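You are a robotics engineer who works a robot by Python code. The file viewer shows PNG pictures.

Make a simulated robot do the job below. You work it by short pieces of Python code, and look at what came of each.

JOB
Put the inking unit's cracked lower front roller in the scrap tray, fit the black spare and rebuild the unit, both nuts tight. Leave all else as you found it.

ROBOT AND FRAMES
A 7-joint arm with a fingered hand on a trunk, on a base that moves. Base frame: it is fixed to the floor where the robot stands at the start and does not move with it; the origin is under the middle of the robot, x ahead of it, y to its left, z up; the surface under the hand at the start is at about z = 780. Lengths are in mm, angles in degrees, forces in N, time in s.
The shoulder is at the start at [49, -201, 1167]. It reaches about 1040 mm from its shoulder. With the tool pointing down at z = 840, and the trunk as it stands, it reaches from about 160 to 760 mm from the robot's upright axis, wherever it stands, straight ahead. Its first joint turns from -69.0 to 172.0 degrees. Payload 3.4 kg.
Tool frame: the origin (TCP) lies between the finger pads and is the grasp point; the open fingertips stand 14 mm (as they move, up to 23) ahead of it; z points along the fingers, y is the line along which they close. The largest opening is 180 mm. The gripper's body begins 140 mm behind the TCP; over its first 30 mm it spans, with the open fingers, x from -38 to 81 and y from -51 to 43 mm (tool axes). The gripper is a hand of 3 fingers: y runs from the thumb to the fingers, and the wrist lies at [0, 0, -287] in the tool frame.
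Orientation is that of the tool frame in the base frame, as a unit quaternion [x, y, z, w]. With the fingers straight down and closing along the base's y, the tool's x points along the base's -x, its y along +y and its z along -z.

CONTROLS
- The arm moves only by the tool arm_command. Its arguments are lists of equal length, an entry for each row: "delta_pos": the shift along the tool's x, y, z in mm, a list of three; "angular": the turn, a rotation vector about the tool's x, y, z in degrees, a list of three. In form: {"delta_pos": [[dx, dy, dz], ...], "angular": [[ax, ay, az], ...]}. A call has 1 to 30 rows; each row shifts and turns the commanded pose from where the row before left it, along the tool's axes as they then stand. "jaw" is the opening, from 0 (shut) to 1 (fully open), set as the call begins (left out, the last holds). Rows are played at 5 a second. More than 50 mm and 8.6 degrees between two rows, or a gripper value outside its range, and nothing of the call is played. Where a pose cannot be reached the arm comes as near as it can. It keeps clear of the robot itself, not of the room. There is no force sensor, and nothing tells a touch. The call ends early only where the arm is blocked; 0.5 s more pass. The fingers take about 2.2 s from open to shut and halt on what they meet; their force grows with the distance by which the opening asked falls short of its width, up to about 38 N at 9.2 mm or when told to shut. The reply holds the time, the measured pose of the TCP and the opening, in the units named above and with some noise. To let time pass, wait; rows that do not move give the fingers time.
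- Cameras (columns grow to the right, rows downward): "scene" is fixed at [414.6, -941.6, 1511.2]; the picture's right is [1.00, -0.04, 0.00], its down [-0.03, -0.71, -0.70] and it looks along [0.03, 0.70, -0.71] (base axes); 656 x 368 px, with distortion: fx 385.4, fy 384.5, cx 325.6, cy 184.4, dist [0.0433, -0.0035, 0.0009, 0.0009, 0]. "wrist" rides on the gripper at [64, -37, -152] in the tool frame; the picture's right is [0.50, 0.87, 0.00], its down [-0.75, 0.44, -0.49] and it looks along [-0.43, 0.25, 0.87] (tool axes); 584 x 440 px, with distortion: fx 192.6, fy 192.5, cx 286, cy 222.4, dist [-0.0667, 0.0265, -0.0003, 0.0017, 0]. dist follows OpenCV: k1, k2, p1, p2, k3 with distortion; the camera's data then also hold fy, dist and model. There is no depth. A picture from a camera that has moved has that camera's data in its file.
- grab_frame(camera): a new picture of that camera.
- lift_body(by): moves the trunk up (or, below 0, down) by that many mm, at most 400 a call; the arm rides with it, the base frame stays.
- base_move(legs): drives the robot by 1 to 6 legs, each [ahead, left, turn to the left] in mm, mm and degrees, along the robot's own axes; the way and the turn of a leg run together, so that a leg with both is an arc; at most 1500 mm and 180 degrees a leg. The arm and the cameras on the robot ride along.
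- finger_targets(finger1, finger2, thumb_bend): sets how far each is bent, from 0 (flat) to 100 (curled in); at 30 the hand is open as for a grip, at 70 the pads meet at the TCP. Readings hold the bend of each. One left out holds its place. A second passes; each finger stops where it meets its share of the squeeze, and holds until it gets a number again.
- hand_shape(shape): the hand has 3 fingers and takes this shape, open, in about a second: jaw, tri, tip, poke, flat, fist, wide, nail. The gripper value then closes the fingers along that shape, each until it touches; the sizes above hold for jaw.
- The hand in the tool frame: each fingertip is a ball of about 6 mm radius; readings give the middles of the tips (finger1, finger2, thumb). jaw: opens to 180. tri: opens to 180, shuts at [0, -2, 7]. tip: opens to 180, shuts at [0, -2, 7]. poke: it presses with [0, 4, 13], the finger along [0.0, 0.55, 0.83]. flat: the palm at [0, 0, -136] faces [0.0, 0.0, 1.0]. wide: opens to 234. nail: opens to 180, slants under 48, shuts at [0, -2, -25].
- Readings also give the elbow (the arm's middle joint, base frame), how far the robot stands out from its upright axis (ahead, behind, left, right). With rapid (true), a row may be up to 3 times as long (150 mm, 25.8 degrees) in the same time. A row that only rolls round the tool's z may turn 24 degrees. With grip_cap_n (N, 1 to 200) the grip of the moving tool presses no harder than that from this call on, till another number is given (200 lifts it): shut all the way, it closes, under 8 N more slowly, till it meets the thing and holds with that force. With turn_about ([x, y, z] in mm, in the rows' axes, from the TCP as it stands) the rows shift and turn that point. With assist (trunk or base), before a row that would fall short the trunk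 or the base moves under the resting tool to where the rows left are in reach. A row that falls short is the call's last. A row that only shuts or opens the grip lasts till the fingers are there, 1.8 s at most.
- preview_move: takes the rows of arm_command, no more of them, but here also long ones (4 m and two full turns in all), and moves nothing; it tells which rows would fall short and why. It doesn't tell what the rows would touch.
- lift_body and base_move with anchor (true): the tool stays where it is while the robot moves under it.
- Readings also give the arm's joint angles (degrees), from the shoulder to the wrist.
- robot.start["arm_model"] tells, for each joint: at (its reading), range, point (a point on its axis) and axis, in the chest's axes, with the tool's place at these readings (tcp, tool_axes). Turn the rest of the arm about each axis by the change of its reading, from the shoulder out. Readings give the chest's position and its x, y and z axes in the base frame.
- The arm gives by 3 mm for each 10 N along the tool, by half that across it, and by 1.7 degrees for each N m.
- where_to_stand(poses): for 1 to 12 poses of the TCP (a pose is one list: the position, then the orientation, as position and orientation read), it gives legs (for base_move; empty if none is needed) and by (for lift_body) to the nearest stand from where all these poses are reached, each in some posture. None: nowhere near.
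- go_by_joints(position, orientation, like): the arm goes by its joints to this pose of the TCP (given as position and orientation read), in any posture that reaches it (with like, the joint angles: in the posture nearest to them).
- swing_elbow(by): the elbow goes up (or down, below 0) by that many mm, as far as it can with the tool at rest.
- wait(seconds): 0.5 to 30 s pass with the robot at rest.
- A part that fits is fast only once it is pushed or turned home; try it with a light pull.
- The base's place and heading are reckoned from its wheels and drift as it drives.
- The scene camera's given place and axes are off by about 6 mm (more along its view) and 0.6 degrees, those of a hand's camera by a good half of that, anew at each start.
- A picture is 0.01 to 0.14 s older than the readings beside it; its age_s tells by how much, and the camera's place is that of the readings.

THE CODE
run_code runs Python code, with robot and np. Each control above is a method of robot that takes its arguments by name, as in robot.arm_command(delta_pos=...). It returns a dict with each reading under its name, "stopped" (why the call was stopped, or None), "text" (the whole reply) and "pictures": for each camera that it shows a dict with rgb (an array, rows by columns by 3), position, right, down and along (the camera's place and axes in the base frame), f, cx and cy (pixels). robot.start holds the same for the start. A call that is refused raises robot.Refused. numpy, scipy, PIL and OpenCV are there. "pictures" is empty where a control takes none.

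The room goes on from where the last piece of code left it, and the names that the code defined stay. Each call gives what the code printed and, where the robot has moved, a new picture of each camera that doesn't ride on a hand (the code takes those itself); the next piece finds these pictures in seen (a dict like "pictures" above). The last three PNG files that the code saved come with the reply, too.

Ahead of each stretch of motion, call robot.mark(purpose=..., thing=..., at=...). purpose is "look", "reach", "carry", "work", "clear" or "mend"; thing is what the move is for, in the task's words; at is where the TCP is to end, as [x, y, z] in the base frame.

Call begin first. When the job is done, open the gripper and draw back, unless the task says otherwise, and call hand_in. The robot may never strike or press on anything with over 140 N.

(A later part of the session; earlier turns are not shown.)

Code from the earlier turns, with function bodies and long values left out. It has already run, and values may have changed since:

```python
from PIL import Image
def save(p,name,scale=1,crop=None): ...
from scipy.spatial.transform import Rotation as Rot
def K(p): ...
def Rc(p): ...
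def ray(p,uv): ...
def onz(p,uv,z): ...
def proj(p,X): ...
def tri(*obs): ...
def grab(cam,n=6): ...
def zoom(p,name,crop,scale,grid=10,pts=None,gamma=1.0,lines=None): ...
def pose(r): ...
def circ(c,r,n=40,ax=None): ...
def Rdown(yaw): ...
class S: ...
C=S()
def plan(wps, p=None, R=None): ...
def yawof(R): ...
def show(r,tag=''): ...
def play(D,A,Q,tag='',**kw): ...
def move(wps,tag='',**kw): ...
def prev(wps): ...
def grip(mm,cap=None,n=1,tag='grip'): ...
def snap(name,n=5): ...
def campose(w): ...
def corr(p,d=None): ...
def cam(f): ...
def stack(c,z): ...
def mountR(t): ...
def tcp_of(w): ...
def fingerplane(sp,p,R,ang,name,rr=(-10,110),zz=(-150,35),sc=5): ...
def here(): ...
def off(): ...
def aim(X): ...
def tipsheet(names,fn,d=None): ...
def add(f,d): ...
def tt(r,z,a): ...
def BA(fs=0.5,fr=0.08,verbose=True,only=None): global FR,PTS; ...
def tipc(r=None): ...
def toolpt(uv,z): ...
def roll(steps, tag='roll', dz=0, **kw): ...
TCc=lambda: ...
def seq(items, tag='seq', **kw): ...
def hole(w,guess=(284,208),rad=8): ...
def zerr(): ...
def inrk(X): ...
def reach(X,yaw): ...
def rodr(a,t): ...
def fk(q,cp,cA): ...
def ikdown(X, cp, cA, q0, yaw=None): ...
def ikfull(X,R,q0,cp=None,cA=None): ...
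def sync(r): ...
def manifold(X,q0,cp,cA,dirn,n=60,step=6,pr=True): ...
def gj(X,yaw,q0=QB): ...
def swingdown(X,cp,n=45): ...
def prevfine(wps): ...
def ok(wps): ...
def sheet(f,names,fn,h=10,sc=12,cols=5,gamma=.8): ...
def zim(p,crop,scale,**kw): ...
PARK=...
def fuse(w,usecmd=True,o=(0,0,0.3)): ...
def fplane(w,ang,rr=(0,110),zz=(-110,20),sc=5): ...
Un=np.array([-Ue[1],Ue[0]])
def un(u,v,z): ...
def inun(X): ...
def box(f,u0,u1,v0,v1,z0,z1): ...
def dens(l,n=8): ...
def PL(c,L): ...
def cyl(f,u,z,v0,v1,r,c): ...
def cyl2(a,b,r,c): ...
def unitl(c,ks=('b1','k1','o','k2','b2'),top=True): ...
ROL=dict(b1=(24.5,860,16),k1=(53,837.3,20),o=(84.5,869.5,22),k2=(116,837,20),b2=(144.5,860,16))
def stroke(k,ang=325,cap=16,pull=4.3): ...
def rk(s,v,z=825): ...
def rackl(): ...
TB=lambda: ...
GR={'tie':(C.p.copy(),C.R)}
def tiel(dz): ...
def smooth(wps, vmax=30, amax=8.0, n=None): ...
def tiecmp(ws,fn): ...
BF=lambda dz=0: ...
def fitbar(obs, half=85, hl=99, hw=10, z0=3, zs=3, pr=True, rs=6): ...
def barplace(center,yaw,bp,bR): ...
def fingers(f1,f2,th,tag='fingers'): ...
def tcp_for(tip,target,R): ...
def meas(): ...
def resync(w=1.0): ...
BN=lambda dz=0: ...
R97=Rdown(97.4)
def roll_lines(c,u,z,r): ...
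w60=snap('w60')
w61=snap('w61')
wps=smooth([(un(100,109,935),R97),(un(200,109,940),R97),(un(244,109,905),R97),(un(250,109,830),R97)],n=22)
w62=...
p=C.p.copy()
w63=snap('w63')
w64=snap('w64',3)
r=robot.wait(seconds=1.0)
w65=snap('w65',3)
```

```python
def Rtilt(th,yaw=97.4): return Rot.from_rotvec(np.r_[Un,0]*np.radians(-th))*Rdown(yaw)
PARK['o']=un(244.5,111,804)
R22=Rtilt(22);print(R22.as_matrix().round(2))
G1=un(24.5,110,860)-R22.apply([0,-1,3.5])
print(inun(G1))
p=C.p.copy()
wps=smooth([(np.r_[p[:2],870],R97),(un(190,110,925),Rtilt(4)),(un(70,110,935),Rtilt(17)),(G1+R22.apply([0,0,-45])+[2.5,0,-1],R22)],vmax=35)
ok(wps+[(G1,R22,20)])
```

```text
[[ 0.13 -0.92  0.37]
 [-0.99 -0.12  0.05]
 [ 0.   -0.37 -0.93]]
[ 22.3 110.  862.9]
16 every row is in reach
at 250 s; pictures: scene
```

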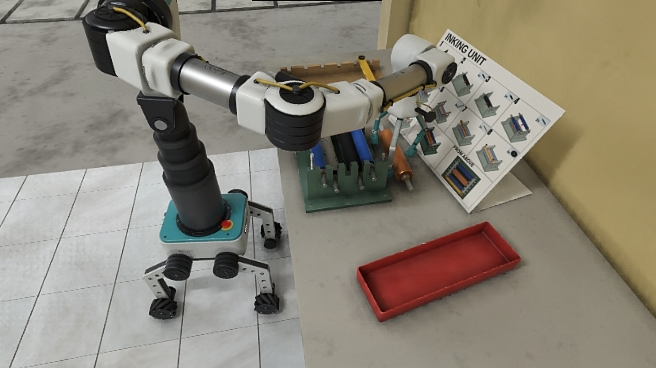

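```python
robot.mark(purpose='reach',thing='front blue roller',at=list(map(float,G1)))
move(wps,'to blue')
w66=fuse(snap('w66'),False);c=cam(w66)
zoom(c,'a.png',(140,20,480,340),3,grid=20,lines=PL(c,unitl(c,('b1','k1','k2','b2'),top=False)))
print(inun(meas()).round(1),off().round(1),R22.inv().apply(un(24.5,110,860)-meas()).round(1),C.last['elbow'])
```

```text
to blue t 253.9 p [ 405.1 -180.4  902.3] err [-1.8 -2.  -1.3] rerr [ 0.15  0.04 -0.1 ] yaw 97.2 gap 82.6 bend [41.0, 41.0, 56.0] J [91.1, 66.0, -79.9, 141.1, -106.8, 86.8, 67.3] 
[  6.  108.5 902.3] [-1.7 -0.9 -1.3] [-1.5 -1.3 46.2] [232.7, -539.2, 1161.3]
at 254 s; pictures: scene, a.png
```

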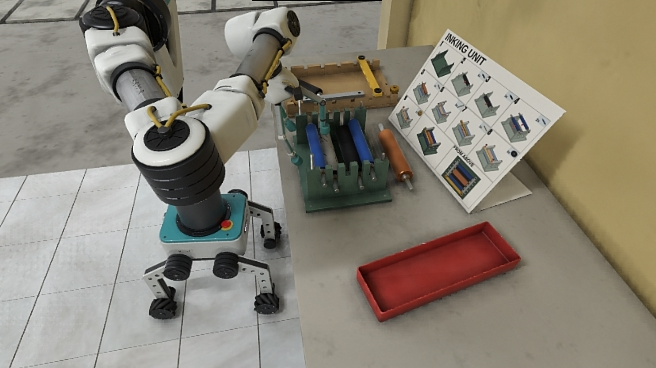

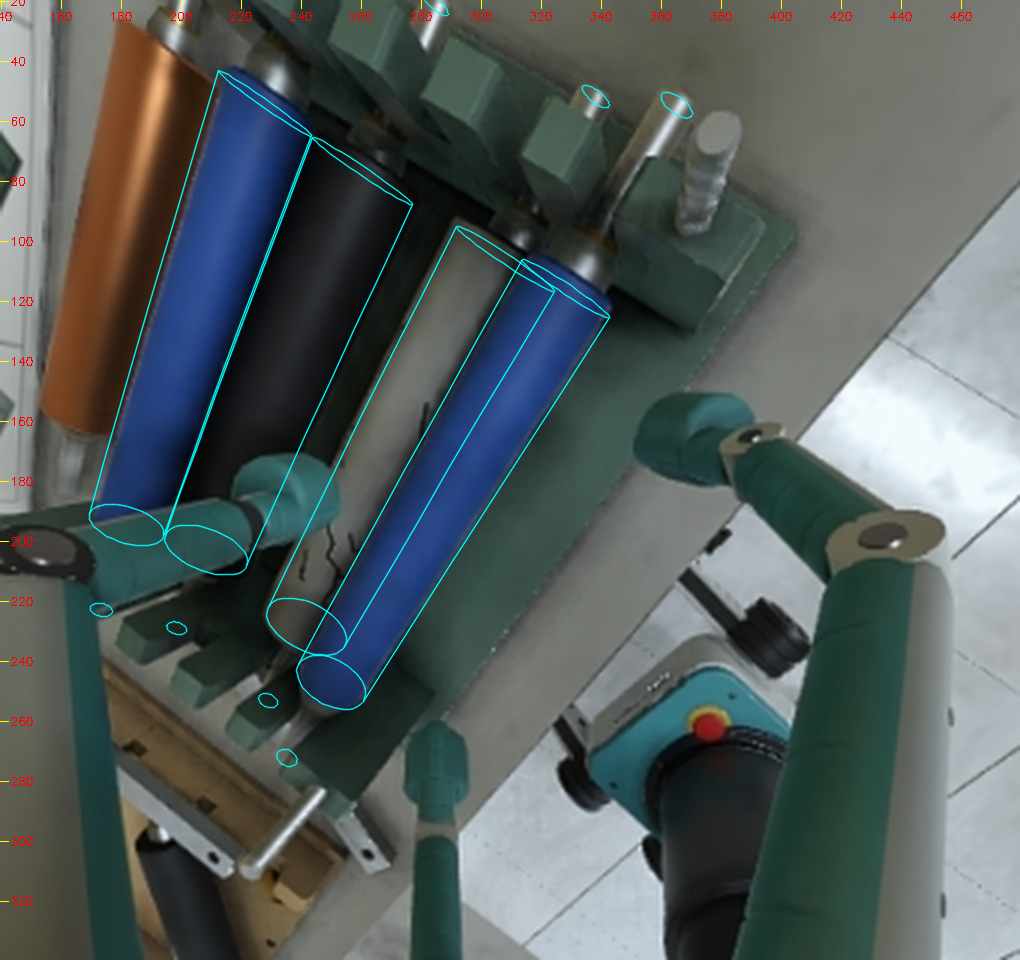

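```python
d=R22.inv().apply(un(24.5,110,860)-meas())
tg=C.p+R22.apply(d-[0,-1,3.8])
move([(tg+R22.apply([0,0,-8]),R22,12),(tg,R22,4)],'in',grip_cap_n=32)
print(inun(meas()).round(1),off().round(1),R22.inv().apply(un(24.5,110,860)-meas()).round(1),C.last['fingertips'])
w67=snap('w67')
fingers(57,57,82)
print(inun(meas()).round(1),off().round(1),R22.inv().apply(un(24.5,110,860)-meas()).round(1))
w68=snap('w68')
Image.fromarray(np.hstack([zim(w,(190,10,430,320),3,grid=20) for w in (w67,w68)])).save('a.png')
```

```text
in t 255.3 p [ 420.  -175.1  863.4] err [-2.7 -0.3 -1. ] rerr [ 0.11 -0.13  0.14] yaw 97.5 gap 82.6 bend [41.0, 41.0, 56.0] J [88.3, 64.6, -84.3, 138.8, -113.1, 83.2, 67.5] 
[ 21.7 111.3 864.3] [-2.  -0.2  0.9] [ 1.3 -1.   5.1] [[61.3, 36.7, 6.5], [-61.7, 35.9, 7.0], [0.5, -38.0, 7.3]]
fingers t 256.6 p [ 422.6 -175.7  864.9] err [-0.1 -0.9  0.5] rerr [ 0.07 -0.39  0.04] yaw 97.4 gap 35.0 bend [55.0, 55.0, 63.0] J [88.3, 64.6, -84.3, 138.8, -113.5, 83.1, 67.5] 
   tips [[34.1, 19.6, 7.7], [-35.3, 19.8, 7.1], [0.6, -15.1, 4.3]]
[ 24.5 111.1 865.1] [1.  0.8 0.9] [1.1 1.9 4.8]
at 257 s; pictures: scene, a.png
```

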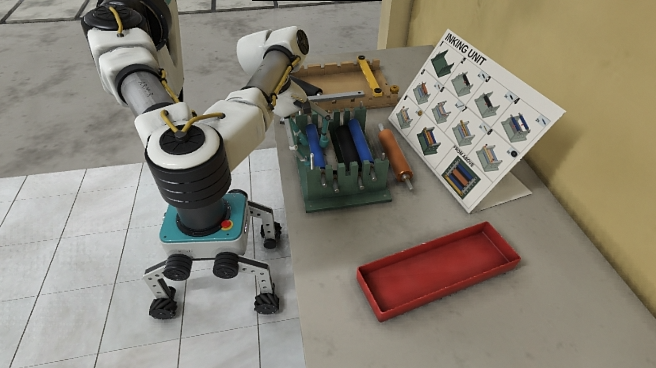

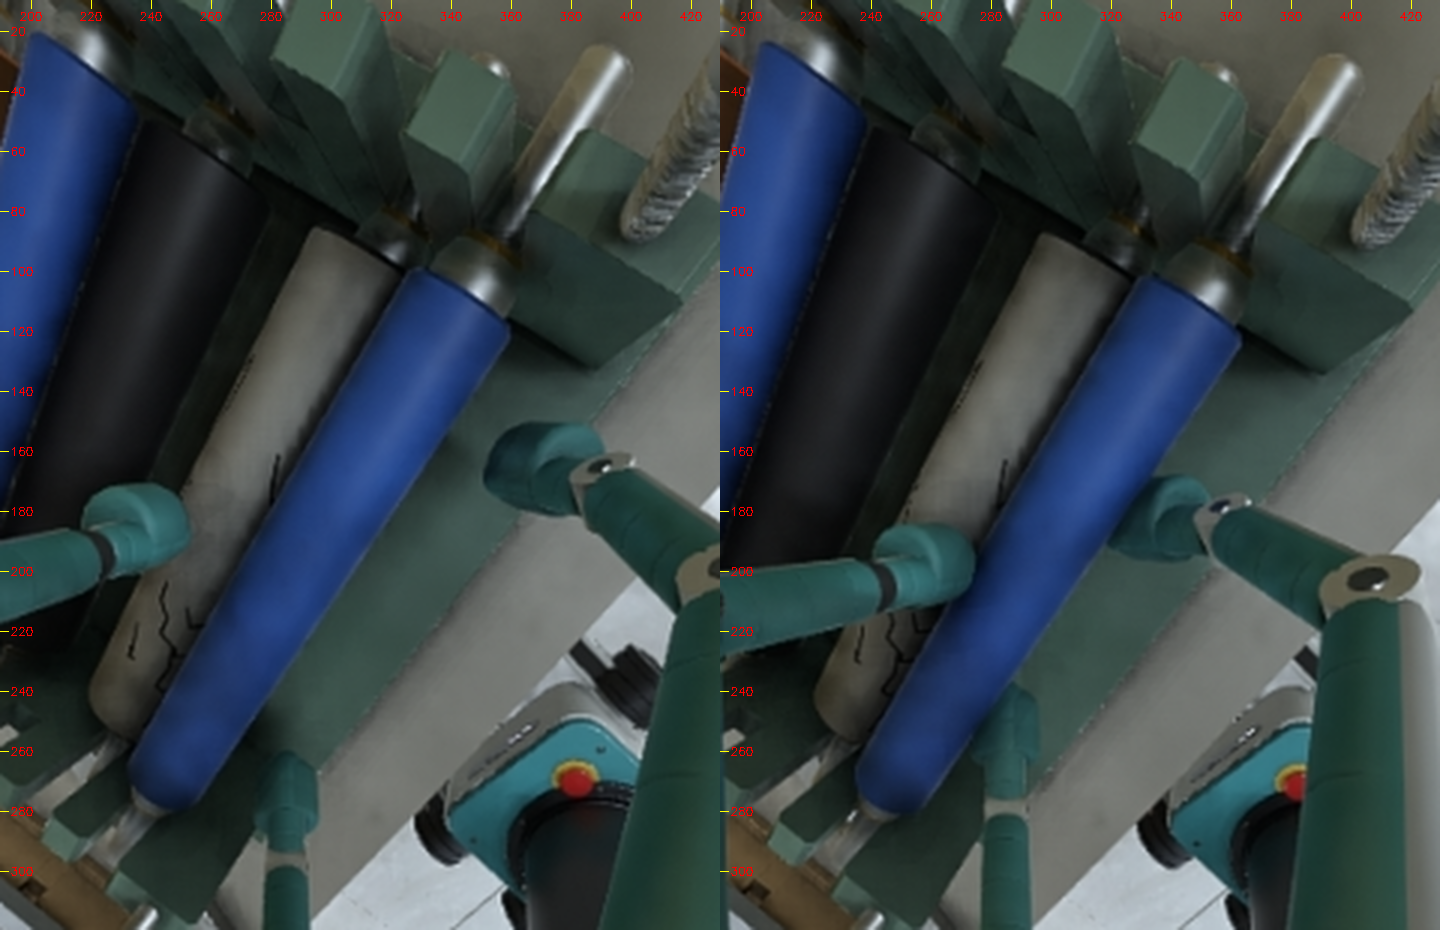

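```python
def balls(w,c):
    p,R=tcp_of(w);L=[]
    for t in w['read']['fingertips']:
        X=p+R.apply(t);n=X-c['position'];L.append(circ(X,6,ax=n/np.linalg.norm(n)))
    return L
ims=[]
for w,k in((w60,'o'),(w68,'b1')):
    c=cam(fuse(w,False));u,z,r=ROL[k];ims.append(zim(c,(225,140,375,290),6,grid=20,gamma=.75,lines=PL(c,roll_lines(c,u,z,r)+balls(w,c))))
Image.fromarray(np.hstack(ims)).save('a.png')
r=robot.wait(seconds=0.5);show(r,'wait');print(r['fingertips'])
```

```text
wait t 257.1 p [ 422.5 -175.7  864.8] err [-0.2 -0.9  0.4] rerr [ 0.07 -0.39  0.04] yaw 97.4 gap 35.0 bend [55.0, 55.0, 63.0] J [88.3, 64.7, -84.3, 138.8, -113.4, 83.1, 67.5] 
[[34.1, 19.6, 7.7], [-34.8, 19.5, 7.6], [0.6, -15.1, 4.3]]
at 257 s; pictures: scene, a.png
```

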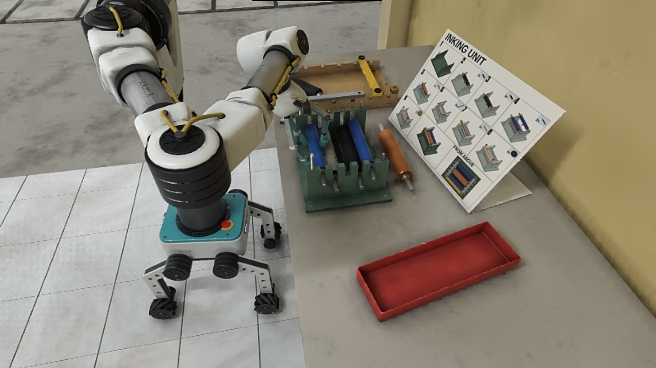

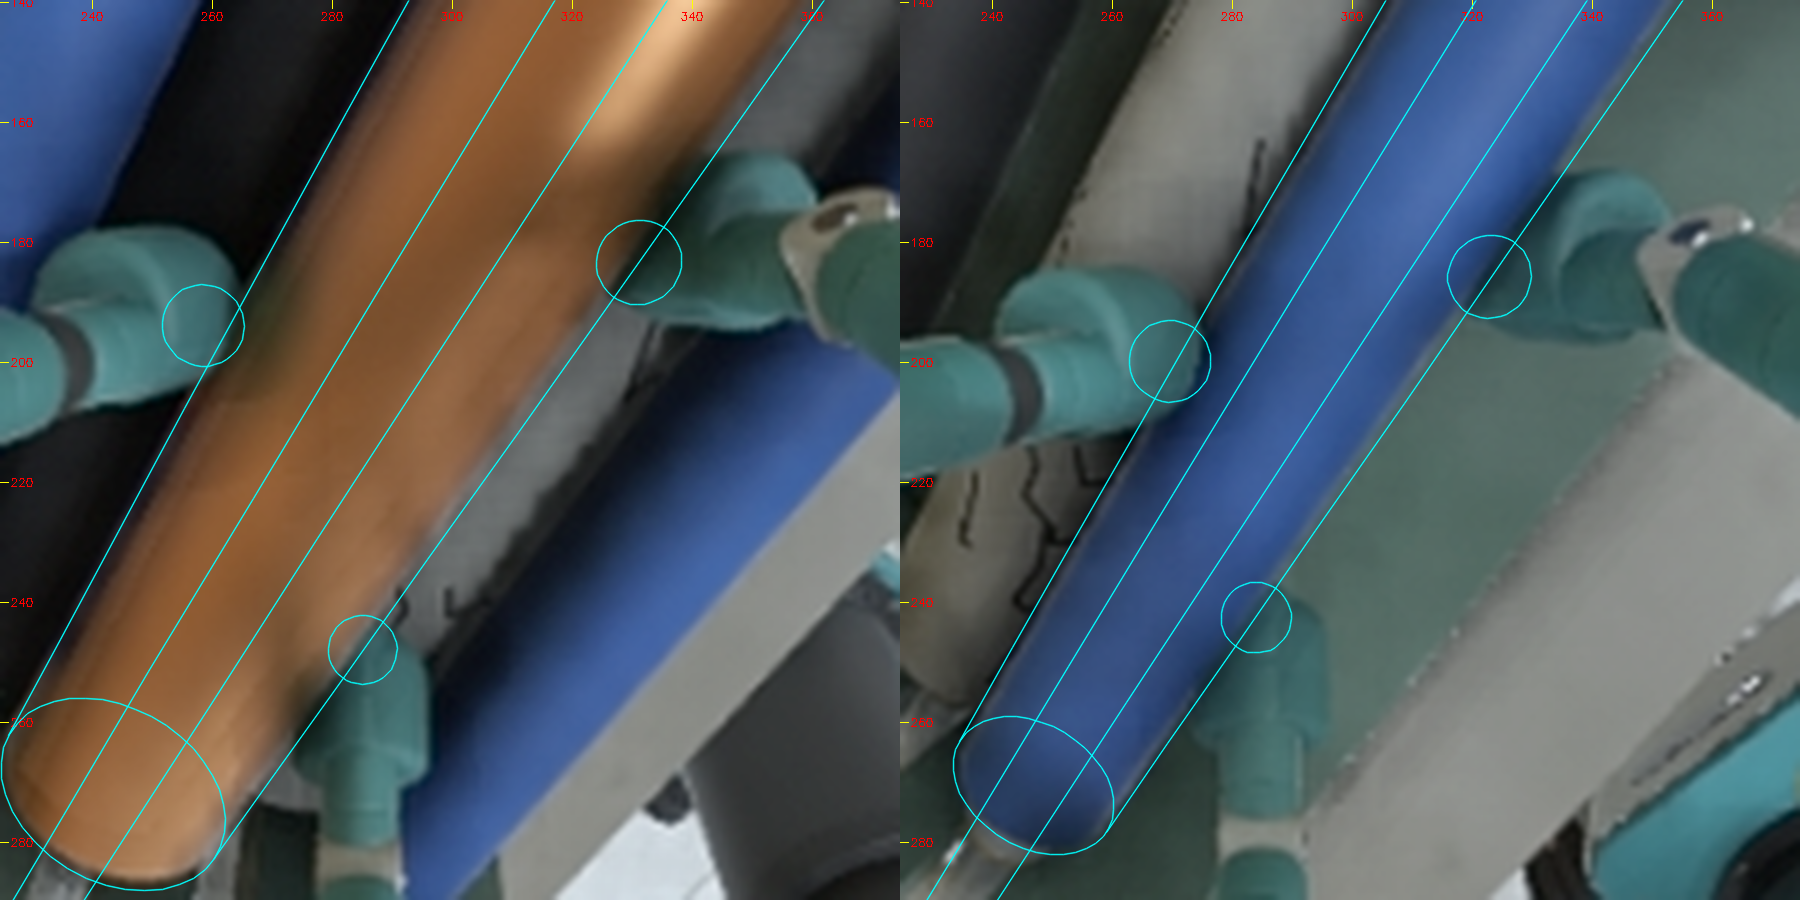

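```python
GR['b1']=(C.p.copy(),C.R,meas())
robot.mark(purpose='carry',thing='front blue roller',at=list(map(float,un(95,-115,801))))
p=C.p.copy()
for dz in (7,18):
    move([(p+[1,0,dz],R22,3)],'lift')
    print(inun(meas()).round(1),off().round(1),C.last['fingertips'])
w69=snap('w69')
Image.fromarray(np.hstack([zim(w,(190,10,430,320),3,grid=20) for w in (w68,w69)])).save('a.png')
```

```text
lift t 258.1 p [ 423.6 -174.9  868.9] err [-0.1 -0.1 -2.5] rerr [ 0.17 -0.13 -0.18] yaw 97.2 gap 35.0 bend [55.0, 55.0, 63.0] J [88.7, 64.6, -83.9, 138.7, -112.5, 83.5, 67.3] 
[ 24.6 111.2 868.5] [-0.9  0.2 -3.3] [[34.1, 19.6, 7.7], [-33.6, 19.5, 7.0], [0.6, -15.1, 4.3]]
lift t 259.2 p [ 423.3 -175.4  878.5] err [-0.4 -0.6 -3.9] rerr [ 0.17 -0.13 -0.18] yaw 97.2 gap 35.0 bend [55.0, 55.0, 63.0] J [89.7, 64.5, -82.8, 138.8, -110.7, 84.4, 67.2] 
[ 24.  110.6 879.4] [-1.6 -0.6 -2.1] [[34.1, 19.6, 7.7], [-33.6, 19.5, 7.0], [0.6, -15.1, 4.3]]
at 259 s; pictures: scene, a.png
```

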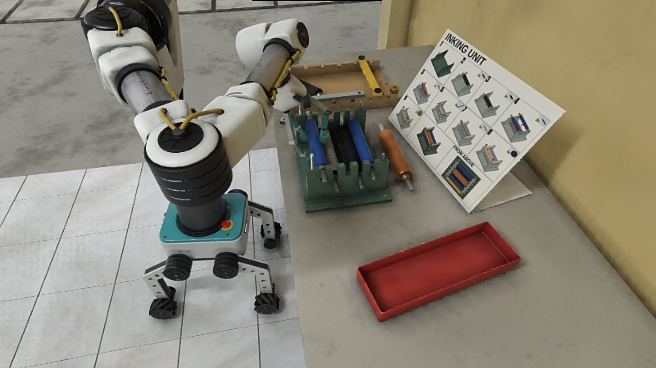

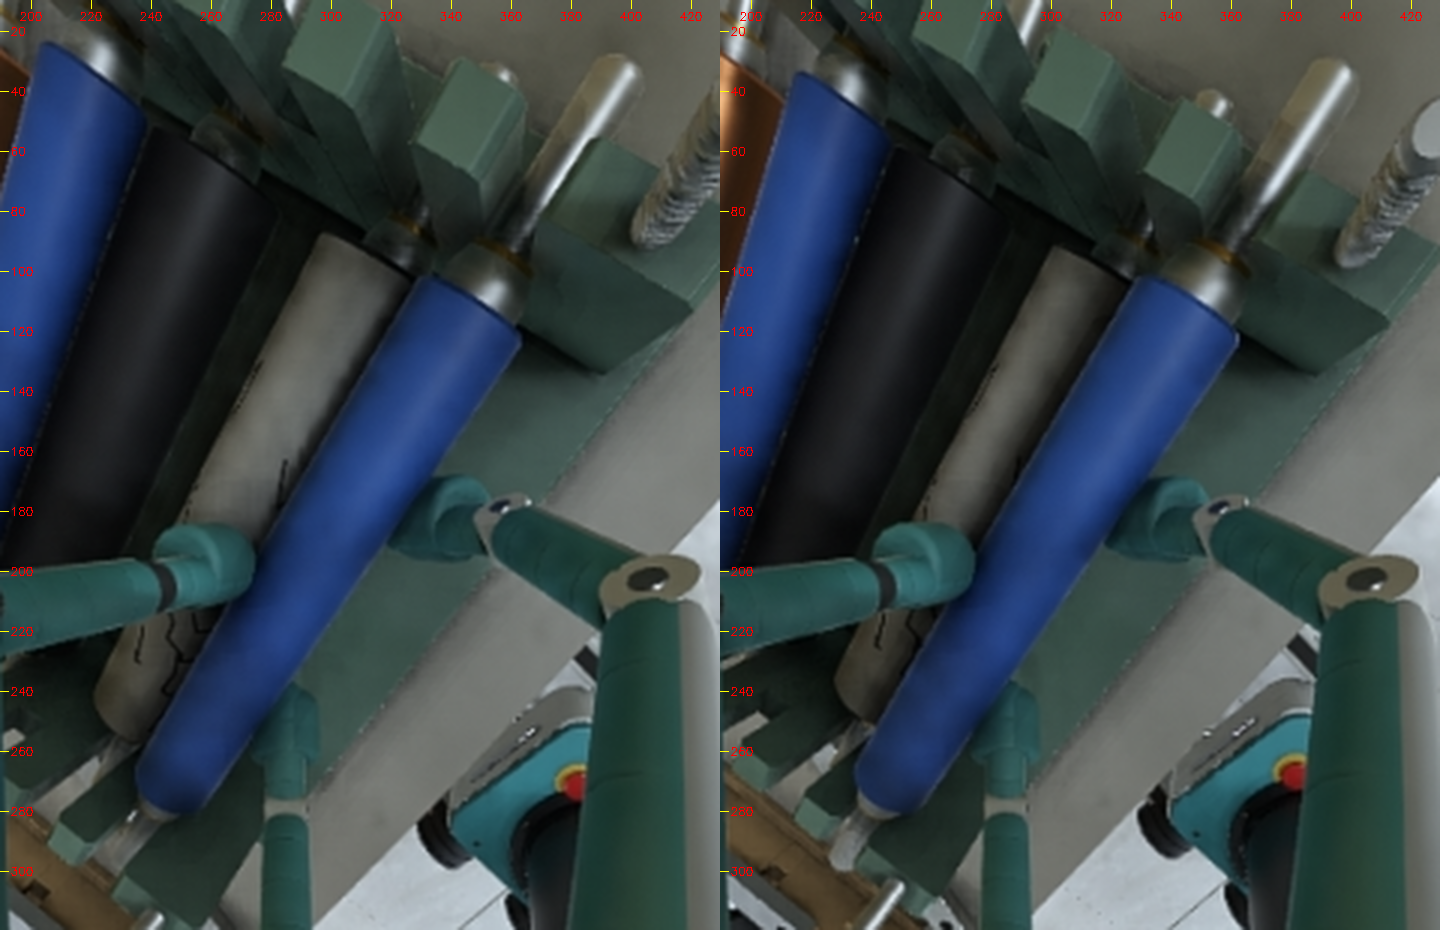

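```python
p=C.p.copy()
move([(np.r_[p[:2],916],R22,5)],'lift')
R7=Rdown(7.4)
wps=smooth([(un(45,110,958),Rtilt(17)),(un(80,50,970),Rtilt(5,72)),(un(97,-80,955),Rdown(22)),(un(98,-115,905),R7),(un(98,-115,825),R7)],n=28)
print(max(np.linalg.norm(np.diff([w[0] for w in wps],axis=0),axis=1)),max(np.degrees((wps[i][1].inv()*wps[i+1][1]).magnitude()) for i in range(len(wps)-1)))
# lowest clearance of the roller over the studs and plates
for w in wps:
    X=np.array([inun(w[0]+w[1].apply([t,2,5])) for t in np.linspace(-140,140,57)])
    ds=min(np.min(np.hypot(np.hypot(X[:,0],X[:,1]-v),np.maximum(X[:,2]-937,0))) for v in(0,220))
    ins=X[(X[:,0]>-30)&(X[:,0]<200)&(X[:,1]>-45)&(X[:,1]<265)]
    print(inun(w[0]).round(0),round(ds),ins[:,2].min().round() if len(ins) else None,end=' | ')
ok(wps)
```

```text
lift t 261.0 p [ 420.3 -174.5  915.5] err [-3.4  0.3 -0.5] rerr [ 0.2  -0.03  0.07] yaw 97.4 gap 34.3 bend [56.0, 56.0, 63.0] J [92.9, 64.2, -79.5, 138.5, -105.0, 87.5, 66.4] 
25.52348810326819 7.182426569535542
[ 26. 111. 918.] 26 912.0 | [ 28. 111. 923.] 28 918.0 | [ 31. 111. 932.] 31 926.0 | [ 35. 111. 943.] 35 938.0 | [ 41. 110. 954.] 42 948.0 | [ 48. 109. 959.] 47 953.0 | [ 55. 104. 963.] 47 955.0 | [ 62.  93. 966.] 48 957.0 | [ 70.  78. 968.] 51 959.0 | [ 77.  60. 970.] 54 960.0 | [ 82.  44. 970.] 56 961.0 | [ 86.  27. 970.] 59 961.0 | [ 89.   8. 968.] 64 961.0 | [ 92. -11. 967.] 70 960.0 | [ 94. -31. 965.] 79 959.0 | [ 95. -50. 962.] 87 957.0 | [ 96. -67. 958.] 95 954.0 | [ 97. -83. 954.] 102 None | [  98. -101.  938.] 111 None | [  98. -113.  915.] 115 None | [  98. -115.  896.] 113 None | [  98. -115.  879.] 113 None | [  98. -115.  864.] 113 None | [  98. -115.  850.] 113 None | [  98. -115.  840.] 113 None | [  98. -115.  832.] 113 None | [  98. -115.  827.] 113 None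 | [  98. -115.  825.] 113 None | 28 every row is in reach
at 261 s; pictures: scene
```

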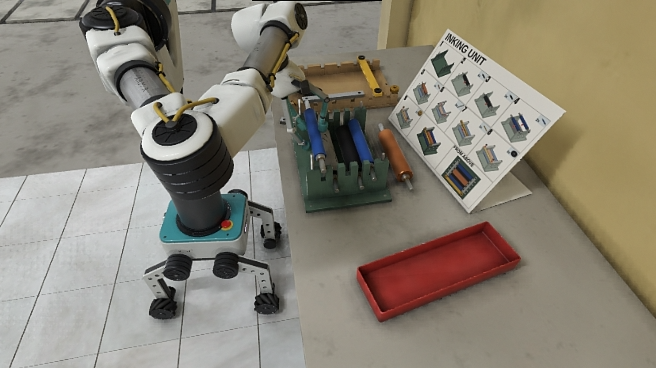

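```python
move(wps,'carry')
print(inun(meas()).round(1),off().round(1),C.last['fingertips'])
w70=snap('w70')
z0=zerr();p=C.p.copy()
move([(np.r_[p[:2],808-z0],R7,6),(np.r_[p[:2],802-z0],R7,2)],'set')
print(z0,inun(meas()).round(1),zerr(),C.last['fingertips'])
w71=snap('w71')
Image.fromarray(np.hstack([zim(w,(190,10,430,320),2,grid=20) for w in (w69,w70,w71)])).save('a.png')
```

```text
carry t 267.0 p [ 520.3 -389.4  822.9] err [-4.9  0.2 -2.1] rerr [0.11 0.12 0.4 ] yaw 7.8 gap 33.7 bend [56.0, 56.0, 63.0] J [86.4, 70.5, -86.1, 93.4, -93.6, 85.7, 105.3] 
[  93.5 -114.8  822.7] [-4.1 -0.9 -2.5] [[32.2, 21.4, 8.0], [-32.0, 20.2, 7.1], [0.6, -15.1, 4.3]]
set t 268.6 p [ 523.6 -389.9  802.6] err [-1.6 -0.3 -1.7] rerr [0.11 0.12 0.28] yaw 7.7 gap 33.7 bend [56.0, 56.0, 63.0] J [84.6, 69.8, -86.6, 92.4, -94.3, 83.5, 105.0] 
-2.3171026739731815 [  96.4 -114.9  803.6] -0.7648238990919936 [[32.2, 21.4, 8.0], [-32.0, 20.2, 7.1], [0.6, -15.1, 4.3]]
at 269 s; pictures: scene, a.png
```

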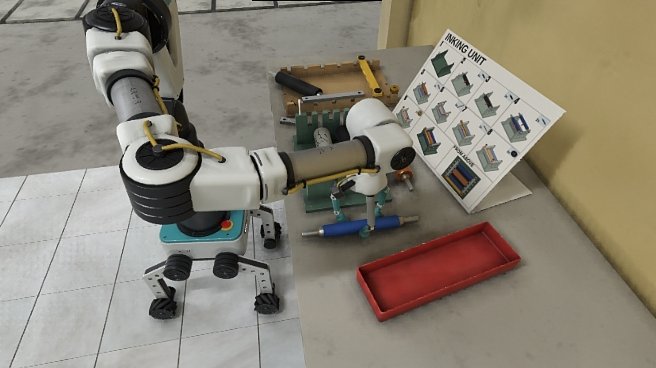

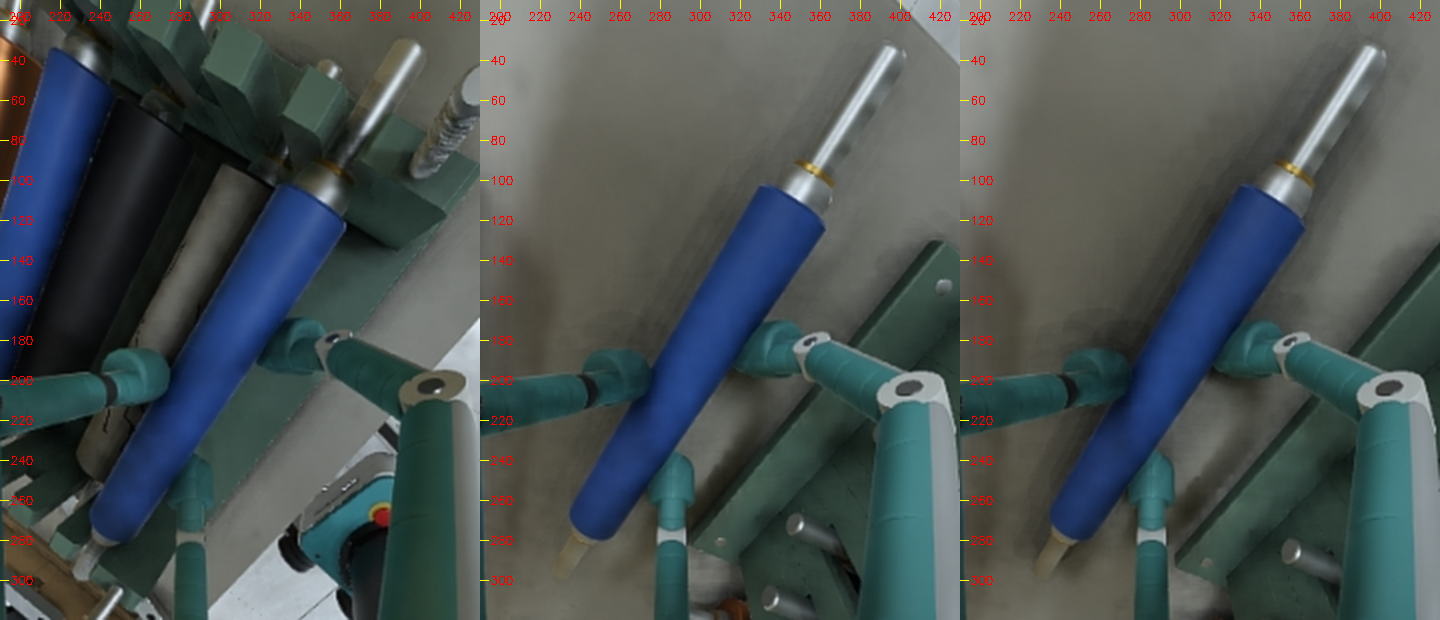

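```python
p=C.p.copy()
move([(p+[0,0,-1.2],R7,2)],'set');print(zerr(),C.last['fingertips'])
robot.mark(purpose='clear',thing='front blue roller',at=list(map(float,p+[0,0,60])))
fingers(45,45,59.5)
w72=fuse(snap('w72'),False)
PARK['b1']=(C.p.copy(),meas())
R20=Rtilt(20)
K1=un(53,110,837.3)
G2=K1-R20.apply([0,-0.5,3.5])
robot.mark(purpose='reach',thing='cracked lower front roller',at=list(map(float,G2)))
wps=smooth([(np.r_[p[:2],880],R7),(un(95,-70,950),Rdown(22)),(un(88,40,960),Rtilt(5,70)),(un(55,105,940),Rtilt(15,95)),(G2+R20.apply([0,0,-45])+[2,1,0.5],R20)],vmax=35)
for w in wps:
    T=np.array([inun(w[0]+w[1].apply(t)) for t in C.last['fingertips']])
    print(round(min(np.min(np.hypot(np.hypot(T[:,0],T[:,1]-v),np.maximum(T[:,2]-937,0))) for v in(0,220))),T[:,1:].round(0).tolist())
ok(wps+[(G2,R20,20)])
Image.fromarray(np.hstack([zim(w,(190,10,430,320),2,grid=20) for w in (w71,w72)])).save('a.png')
```

```text
set t 268.9 p [ 523.6 -389.9  802.4] err [-1.6 -0.3 -0.7] rerr [0.11 0.12 0.4 ] yaw 7.8 gap 33.7 bend [56.0, 56.0, 63.0] J [84.6, 69.8, -86.6, 92.4, -94.3, 83.5, 105.0] 
0.29835261943469504 [[32.2, 21.4, 8.0], [-32.0, 20.2, 7.1], [0.6, -15.1, 4.3]]
fingers t 270.0 p [ 522.9 -390.2  802.2] err [-2.3 -0.6 -0.9] rerr [0.11 0.12 0.28] yaw 7.7 gap 68.0 bend [45.0, 45.0, 59.0] J [84.5, 69.8, -86.6, 92.3, -94.3, 83.4, 104.9] 
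   tips [[54.4, 32.0, 6.9], [-55.3, 32.7, 6.5], [-0.3, -31.2, 6.8]]
94 [[-83.0, 802.0], [-82.0, 803.0], [-146.0, 802.0]]
94 [[-83.0, 820.0], [-82.0, 821.0], [-146.0, 820.0]]
94 [[-83.0, 849.0], [-82.0, 849.0], [-146.0, 849.0]]
94 [[-84.0, 882.0], [-80.0, 882.0], [-145.0, 882.0]]
82 [[-72.0, 918.0], [-57.0, 918.0], [-128.0, 918.0]]
65 [[-55.0, 942.0], [-29.0, 942.0], [-104.0, 942.0]]
56 [[-45.0, 945.0], [-5.0, 946.0], [-84.0, 946.0]]
48 [[-35.0, 947.0], [18.0, 949.0], [-64.0, 949.0]]
42 [[-26.0, 948.0], [40.0, 951.0], [-44.0, 952.0]]
38 [[-17.0, 949.0], [60.0, 953.0], [-24.0, 953.0]]
36 [[-7.0, 949.0], [80.0, 953.0], [-3.0, 955.0]]
37 [[3.0, 949.0], [98.0, 953.0], [19.0, 956.0]]
40 [[16.0, 946.0], [117.0, 951.0], [42.0, 956.0]]
46 [[33.0, 941.0], [139.0, 945.0], [69.0, 953.0]]
54 [[48.0, 932.0], [156.0, 935.0], [93.0, 948.0]]
57 [[53.0, 921.0], [162.0, 922.0], [105.0, 938.0]]
57 [[55.0, 894.0], [165.0, 895.0], [109.0, 914.0]]
55 [[56.0, 873.0], [166.0, 873.0], [111.0, 894.0]]
55 [[56.0, 866.0], [166.0, 866.0], [111.0, 888.0]]
22 every row is in reach
at 270 s; pictures: scene, a.png
```

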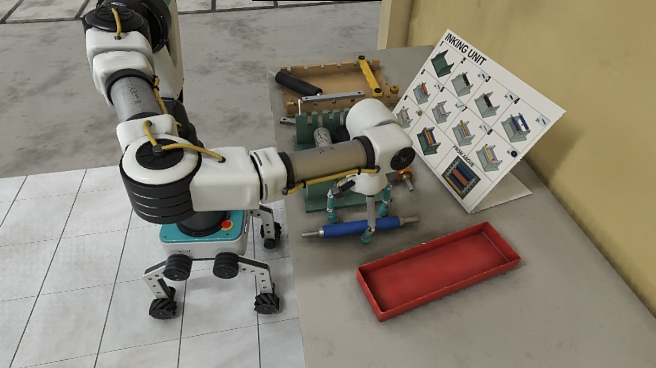

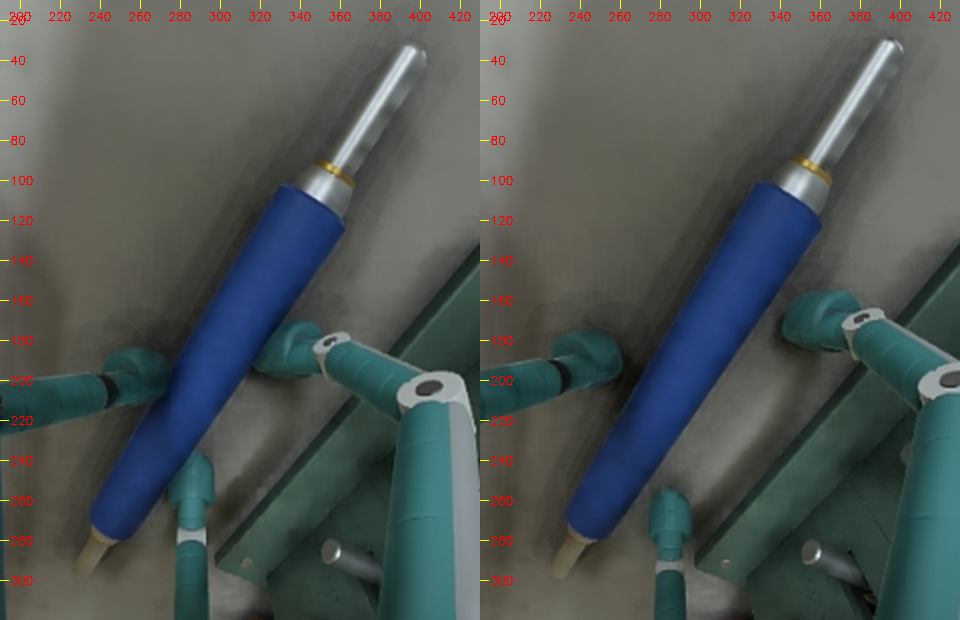

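```python
move(wps,'to k1')
w73=fuse(snap('w73'),False);c=cam(w73)
zoom(c,'a.png',(140,20,480,340),3,grid=20,lines=PL(c,unitl(c,('k1','k2','b2'),top=False)))
print(inun(meas()).round(1),off().round(1),R20.inv().apply(K1-meas()).round(1))
```

```text
to k1 t 274.4 p [ 435.8 -174.7  884.2] err [-0.9 -1.2  1. ] rerr [-0.19  0.24  0.15] yaw 97.6 gap 67.5 bend [45.0, 45.0, 59.0] J [91.1, 62.7, -82.6, 134.7, -107.2, 85.6, 64.3] 
[ 36.5 109.8 883.8] [-2.1 -1.   0.2] [-0.2  0.4 49.4]
at 274 s; pictures: scene, a.png
```

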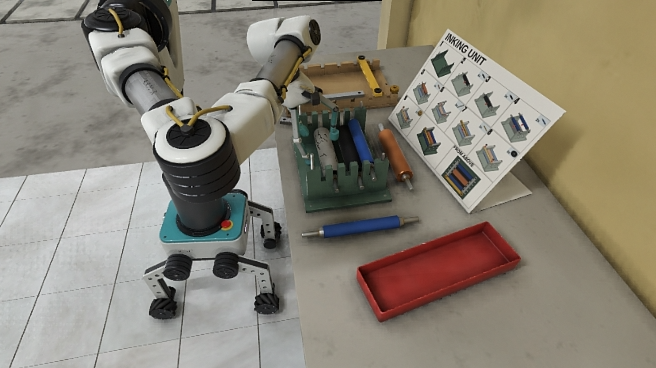

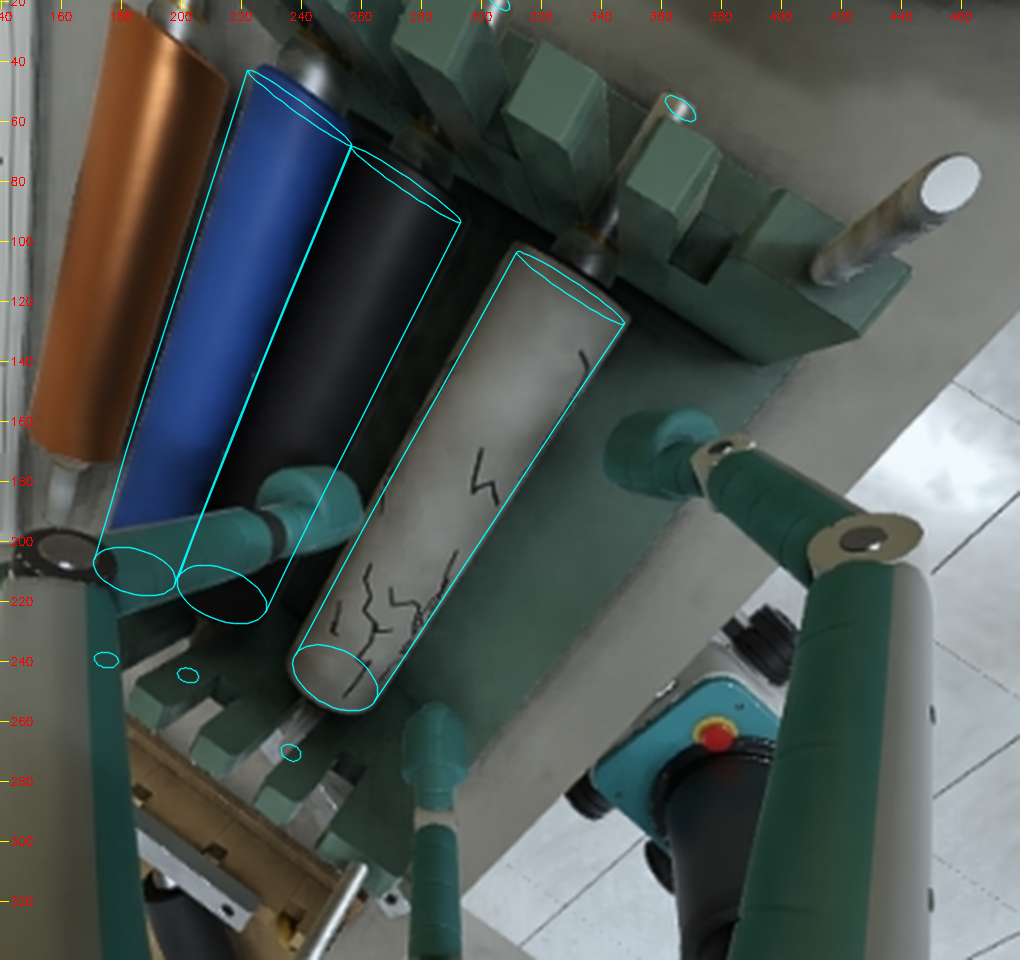

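```python
d=R20.inv().apply(K1-meas())
tg=C.p+R20.apply(d-[0,-0.5,2.8])
move([(tg+R20.apply([0,0,-8]),R20,12),(tg,R20,4)],'in',grip_cap_n=32)
print(inun(meas()).round(1),off().round(1),R20.inv().apply(K1-meas()).round(1),C.last['fingertips'])
w74=snap('w74')
fingers(52.5,52.5,80)
print(inun(meas()).round(1),off().round(1),R20.inv().apply(K1-meas()).round(1))
w75=snap('w75')
GR['k1']=(C.p.copy(),C.R,meas())
robot.mark(purpose='carry',thing='cracked lower front roller',at=[670.,-510.,812.])
p=C.p.copy()
for dz in (7,20):
    move([(p+[0,0,dz],R20,3)],'lift')
    print(inun(meas()).round(1),off().round(1),C.last['fingertips'])
w76=snap('w76')
Image.fromarray(np.hstack([zim(w,(190,10,430,320),2,grid=20) for w in (w74,w75,w76)])).save('a.png')
```

```text
in t 276.1 p [ 449.8 -171.   840.3] err [-1.8  0.4  1.1] rerr [-0.19  0.24  0.15] yaw 97.6 gap 67.5 bend [45.0, 45.0, 59.0] J [86.5, 61.4, -85.9, 131.7, -113.7, 81.4, 63.9] 
[ 51.9 111.  840.2] [-0.7 -0.4  1. ] [ 1.  -0.   3.1] [[53.4, 31.8, 6.7], [-55.3, 32.7, 6.5], [-0.3, -31.2, 6.8]]
fingers t 278.0 p [ 450.7 -171.7  839.5] err [-0.9 -0.3  0.3] rerr [-0.26  0.32  0.05] yaw 97.5 gap 49.5 bend [52.0, 52.0, 63.0] J [86.4, 61.3, -85.9, 131.6, -113.8, 81.4, 63.9] 
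   tips [[40.9, 23.8, 7.4], [-40.1, 24.0, 7.7], [-0.1, -25.9, 9.2]]
[ 52.1 110.6 839.1] [-1.2 -0.6 -0.5] [ 0.6 -0.3  2. ]
lift t 279.1 p [ 448.6 -170.5  845.2] err [-3.   0.9 -1. ] rerr [-0.11  0.33  0.08] yaw 97.5 gap 49.3 bend [52.0, 52.0, 63.0] J [86.9, 61.3, -85.4, 131.8, -112.9, 82.0, 64.0] 
[ 50.6 111.7 845. ] [-2.3 -0.  -1.3] [[40.9, 23.8, 7.4], [-40.0, 22.9, 7.1], [-0.1, -25.9, 9.2]]
lift t 280.9 p [ 449.5 -171.3  858.4] err [-2.1  0.1 -0.8] rerr [-0.11  0.33  0.08] yaw 97.5 gap 48.8 bend [52.0, 52.0, 63.0] J [88.0, 61.5, -84.3, 132.0, -111.2, 83.1, 63.6] 
[ 51.1 111.1 857.8] [-2.  -0.2 -1.9] [[40.0, 22.6, 7.3], [-40.0, 22.9, 7.1], [-0.1, -25.9, 9.2]]
at 281 s; pictures: scene, a.png
```

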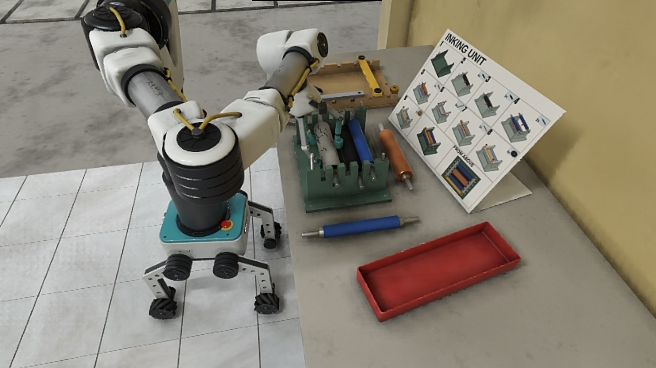

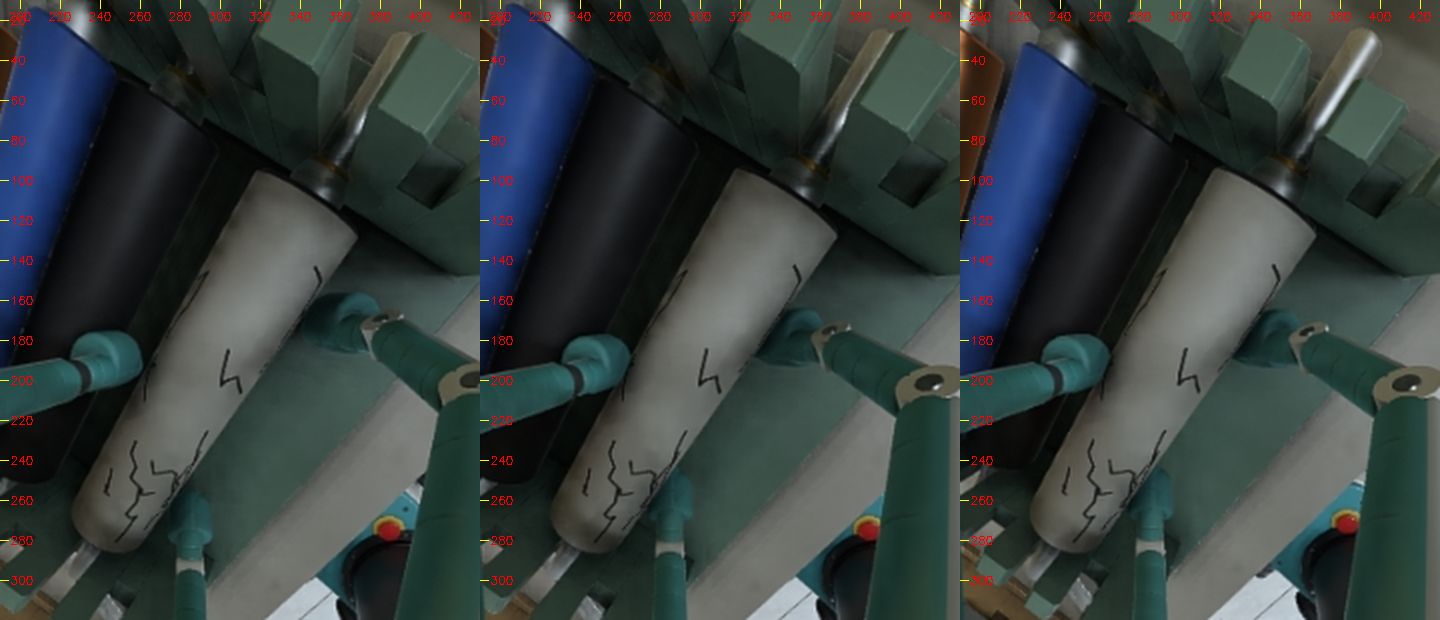

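```python
p=C.p.copy()
move([(np.r_[p[:2],914],R20,6)],'lift')
RT=Rdown(19.5)
TRc=np.array([671,-511,0.])
wps=smooth([(un(72,108,955),Rtilt(15)),(un(115,20,965),Rtilt(4,66)),(np.array([620,-440,945.]),Rdown(27)),(np.array([671,-505,895.]),RT),(np.array([672,-507,858.]),RT)],n=28)
print(max(np.linalg.norm(np.diff([w[0] for w in wps],axis=0),axis=1)),max(np.degrees((wps[i][1].inv()*wps[i+1][1]).magnitude()) for i in range(len(wps)-1)))
def clear_roller(wps):
    out=[]
    for w in wps:
        X=np.array([inun(w[0]+w[1].apply([t,0,3])) for t in np.linspace(-140,140,57)])
        ds=min(np.min(np.hypot(np.hypot(X[:,0],X[:,1]-v),np.maximum(X[:,2]-937,0))) for v in(0,220))
        ins=X[(X[:,0]>-30)&(X[:,0]<200)&(X[:,1]>-45)&(X[:,1]<265)]
        out.append((round(ds),float(ins[:,2].min().round()) if len(ins) else None))
    print(out)
clear_roller(wps)
if ok(wps):
    move(wps,'carry')
    print(meas().round(1),off().round(1),C.last['fingertips'])
    w77=fuse(snap('w77'),False);c=cam(w77)
    zoom(c,'a.png',(120,0,500,380),3,grid=20,lines=PL(c,[[np.array(q+(819.5,)) for q in [(499,-516),(807,-407),(843,-506),(535,-615),(499,-516)]]]))
```

```text
lift t 283.4 p [ 450.4 -172.7  912.6] err [-1.2 -1.3 -1.4] rerr [-0.11  0.33  0.08] yaw 97.5 gap 47.9 bend [53.0, 53.0, 63.0] J [94.1, 61.4, -81.2, 131.8, -103.4, 87.3, 62.5] 
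30.397950410017817 6.90344968150499
[(55, 913.0), (57, 919.0), (60, 928.0), (65, 940.0), (72, 950.0), (74, 953.0), (73, 954.0), (73, 955.0), (76, 956.0), (82, 958.0), (92, 960.0), (106, 960.0), (123, 960.0), (142, 959.0), (164, None), (185, None), (206, None), (223, None), (240, None), (261, None), (278, None), (289, None), (292, None), (293, None), (294, None), (294, None), (294, None), (294, None)]
28 every row is in reach

carry t 290.2 p [ 669.5 -507.7  858.2] err [-2.5 -0.7  0.2] rerr [-0.11 -0.02  0.06] yaw 19.6 gap 47.2 bend [53.0, 54.0, 62.0] J [90.6, 52.3, -82.4, 45.0, -95.2, 90.4, 62.9] 
[ 668.8 -507.5  858.4] [-3.9 -0.4  0.5] [[38.5, 21.7, 7.0], [-38.0, 23.0, 6.4], [0.2, -28.0, 9.7]]
at 290 s; pictures: scene, a.png
```

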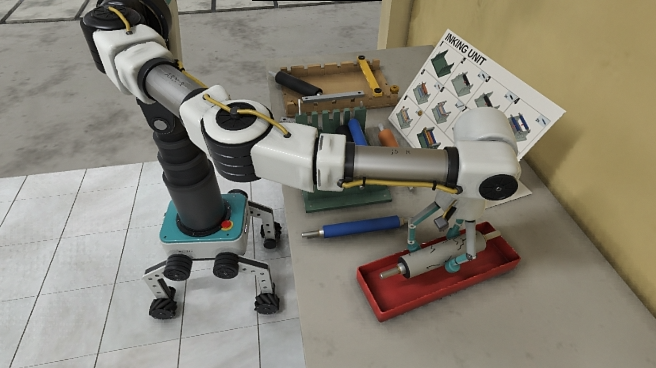

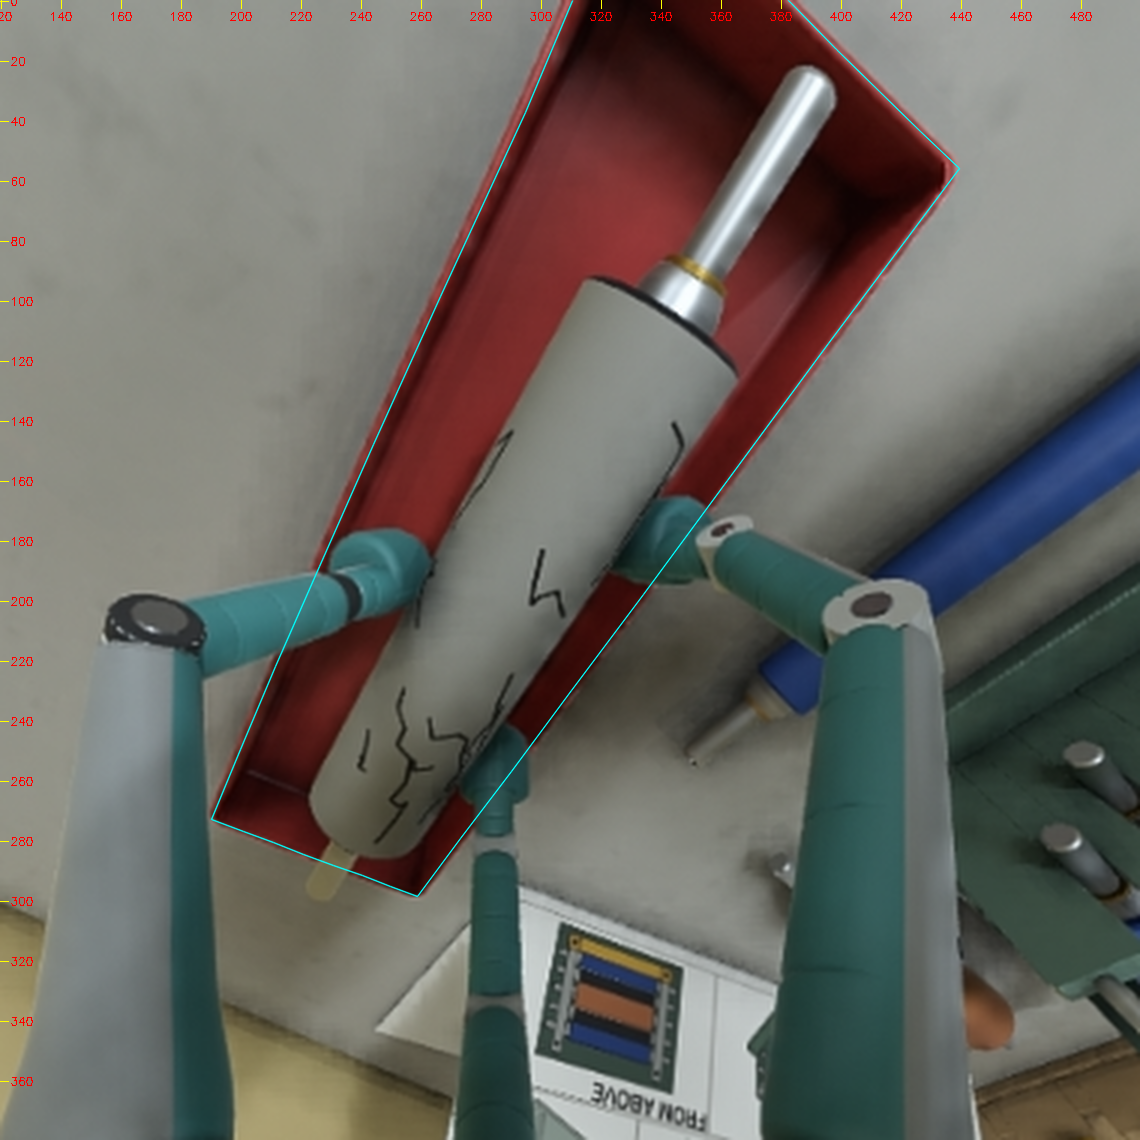

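```python
p=C.p.copy()+RT.apply([0,3.5,0]);z0=zerr()
move([(np.r_[p[:2],820-z0],RT,8),(np.r_[p[:2],810-z0],RT,2.5)],'set')
print(z0,meas().round(1),zerr(),C.last['fingertips'])
w78=snap('w78');s18=grab('scene',6)
Image.fromarray(np.hstack([zim(w,(170,10,450,320),2,grid=20) for w in (w77,w78)])).save('a.png')
zoom(s18,'b.png',(350,190,530,330),6,grid=20)
```

```text
set t 292.3 p [ 669.  -502.9  811.2] err [-1.8  0.8  1.6] rerr [-0.02  0.11  0.06] yaw 19.6 gap 47.3 bend [53.0, 54.0, 62.0] J [86.1, 51.8, -82.3, 44.7, -94.7, 86.0, 63.2] 
0.3718163143379343 [ 668.3 -501.5  810.6] 0.9749588434524412 [[38.5, 21.7, 7.0], [-36.7, 21.9, 7.1], [0.2, -28.0, 9.7]]
at 292 s; pictures: scene, a.png, b.png
```

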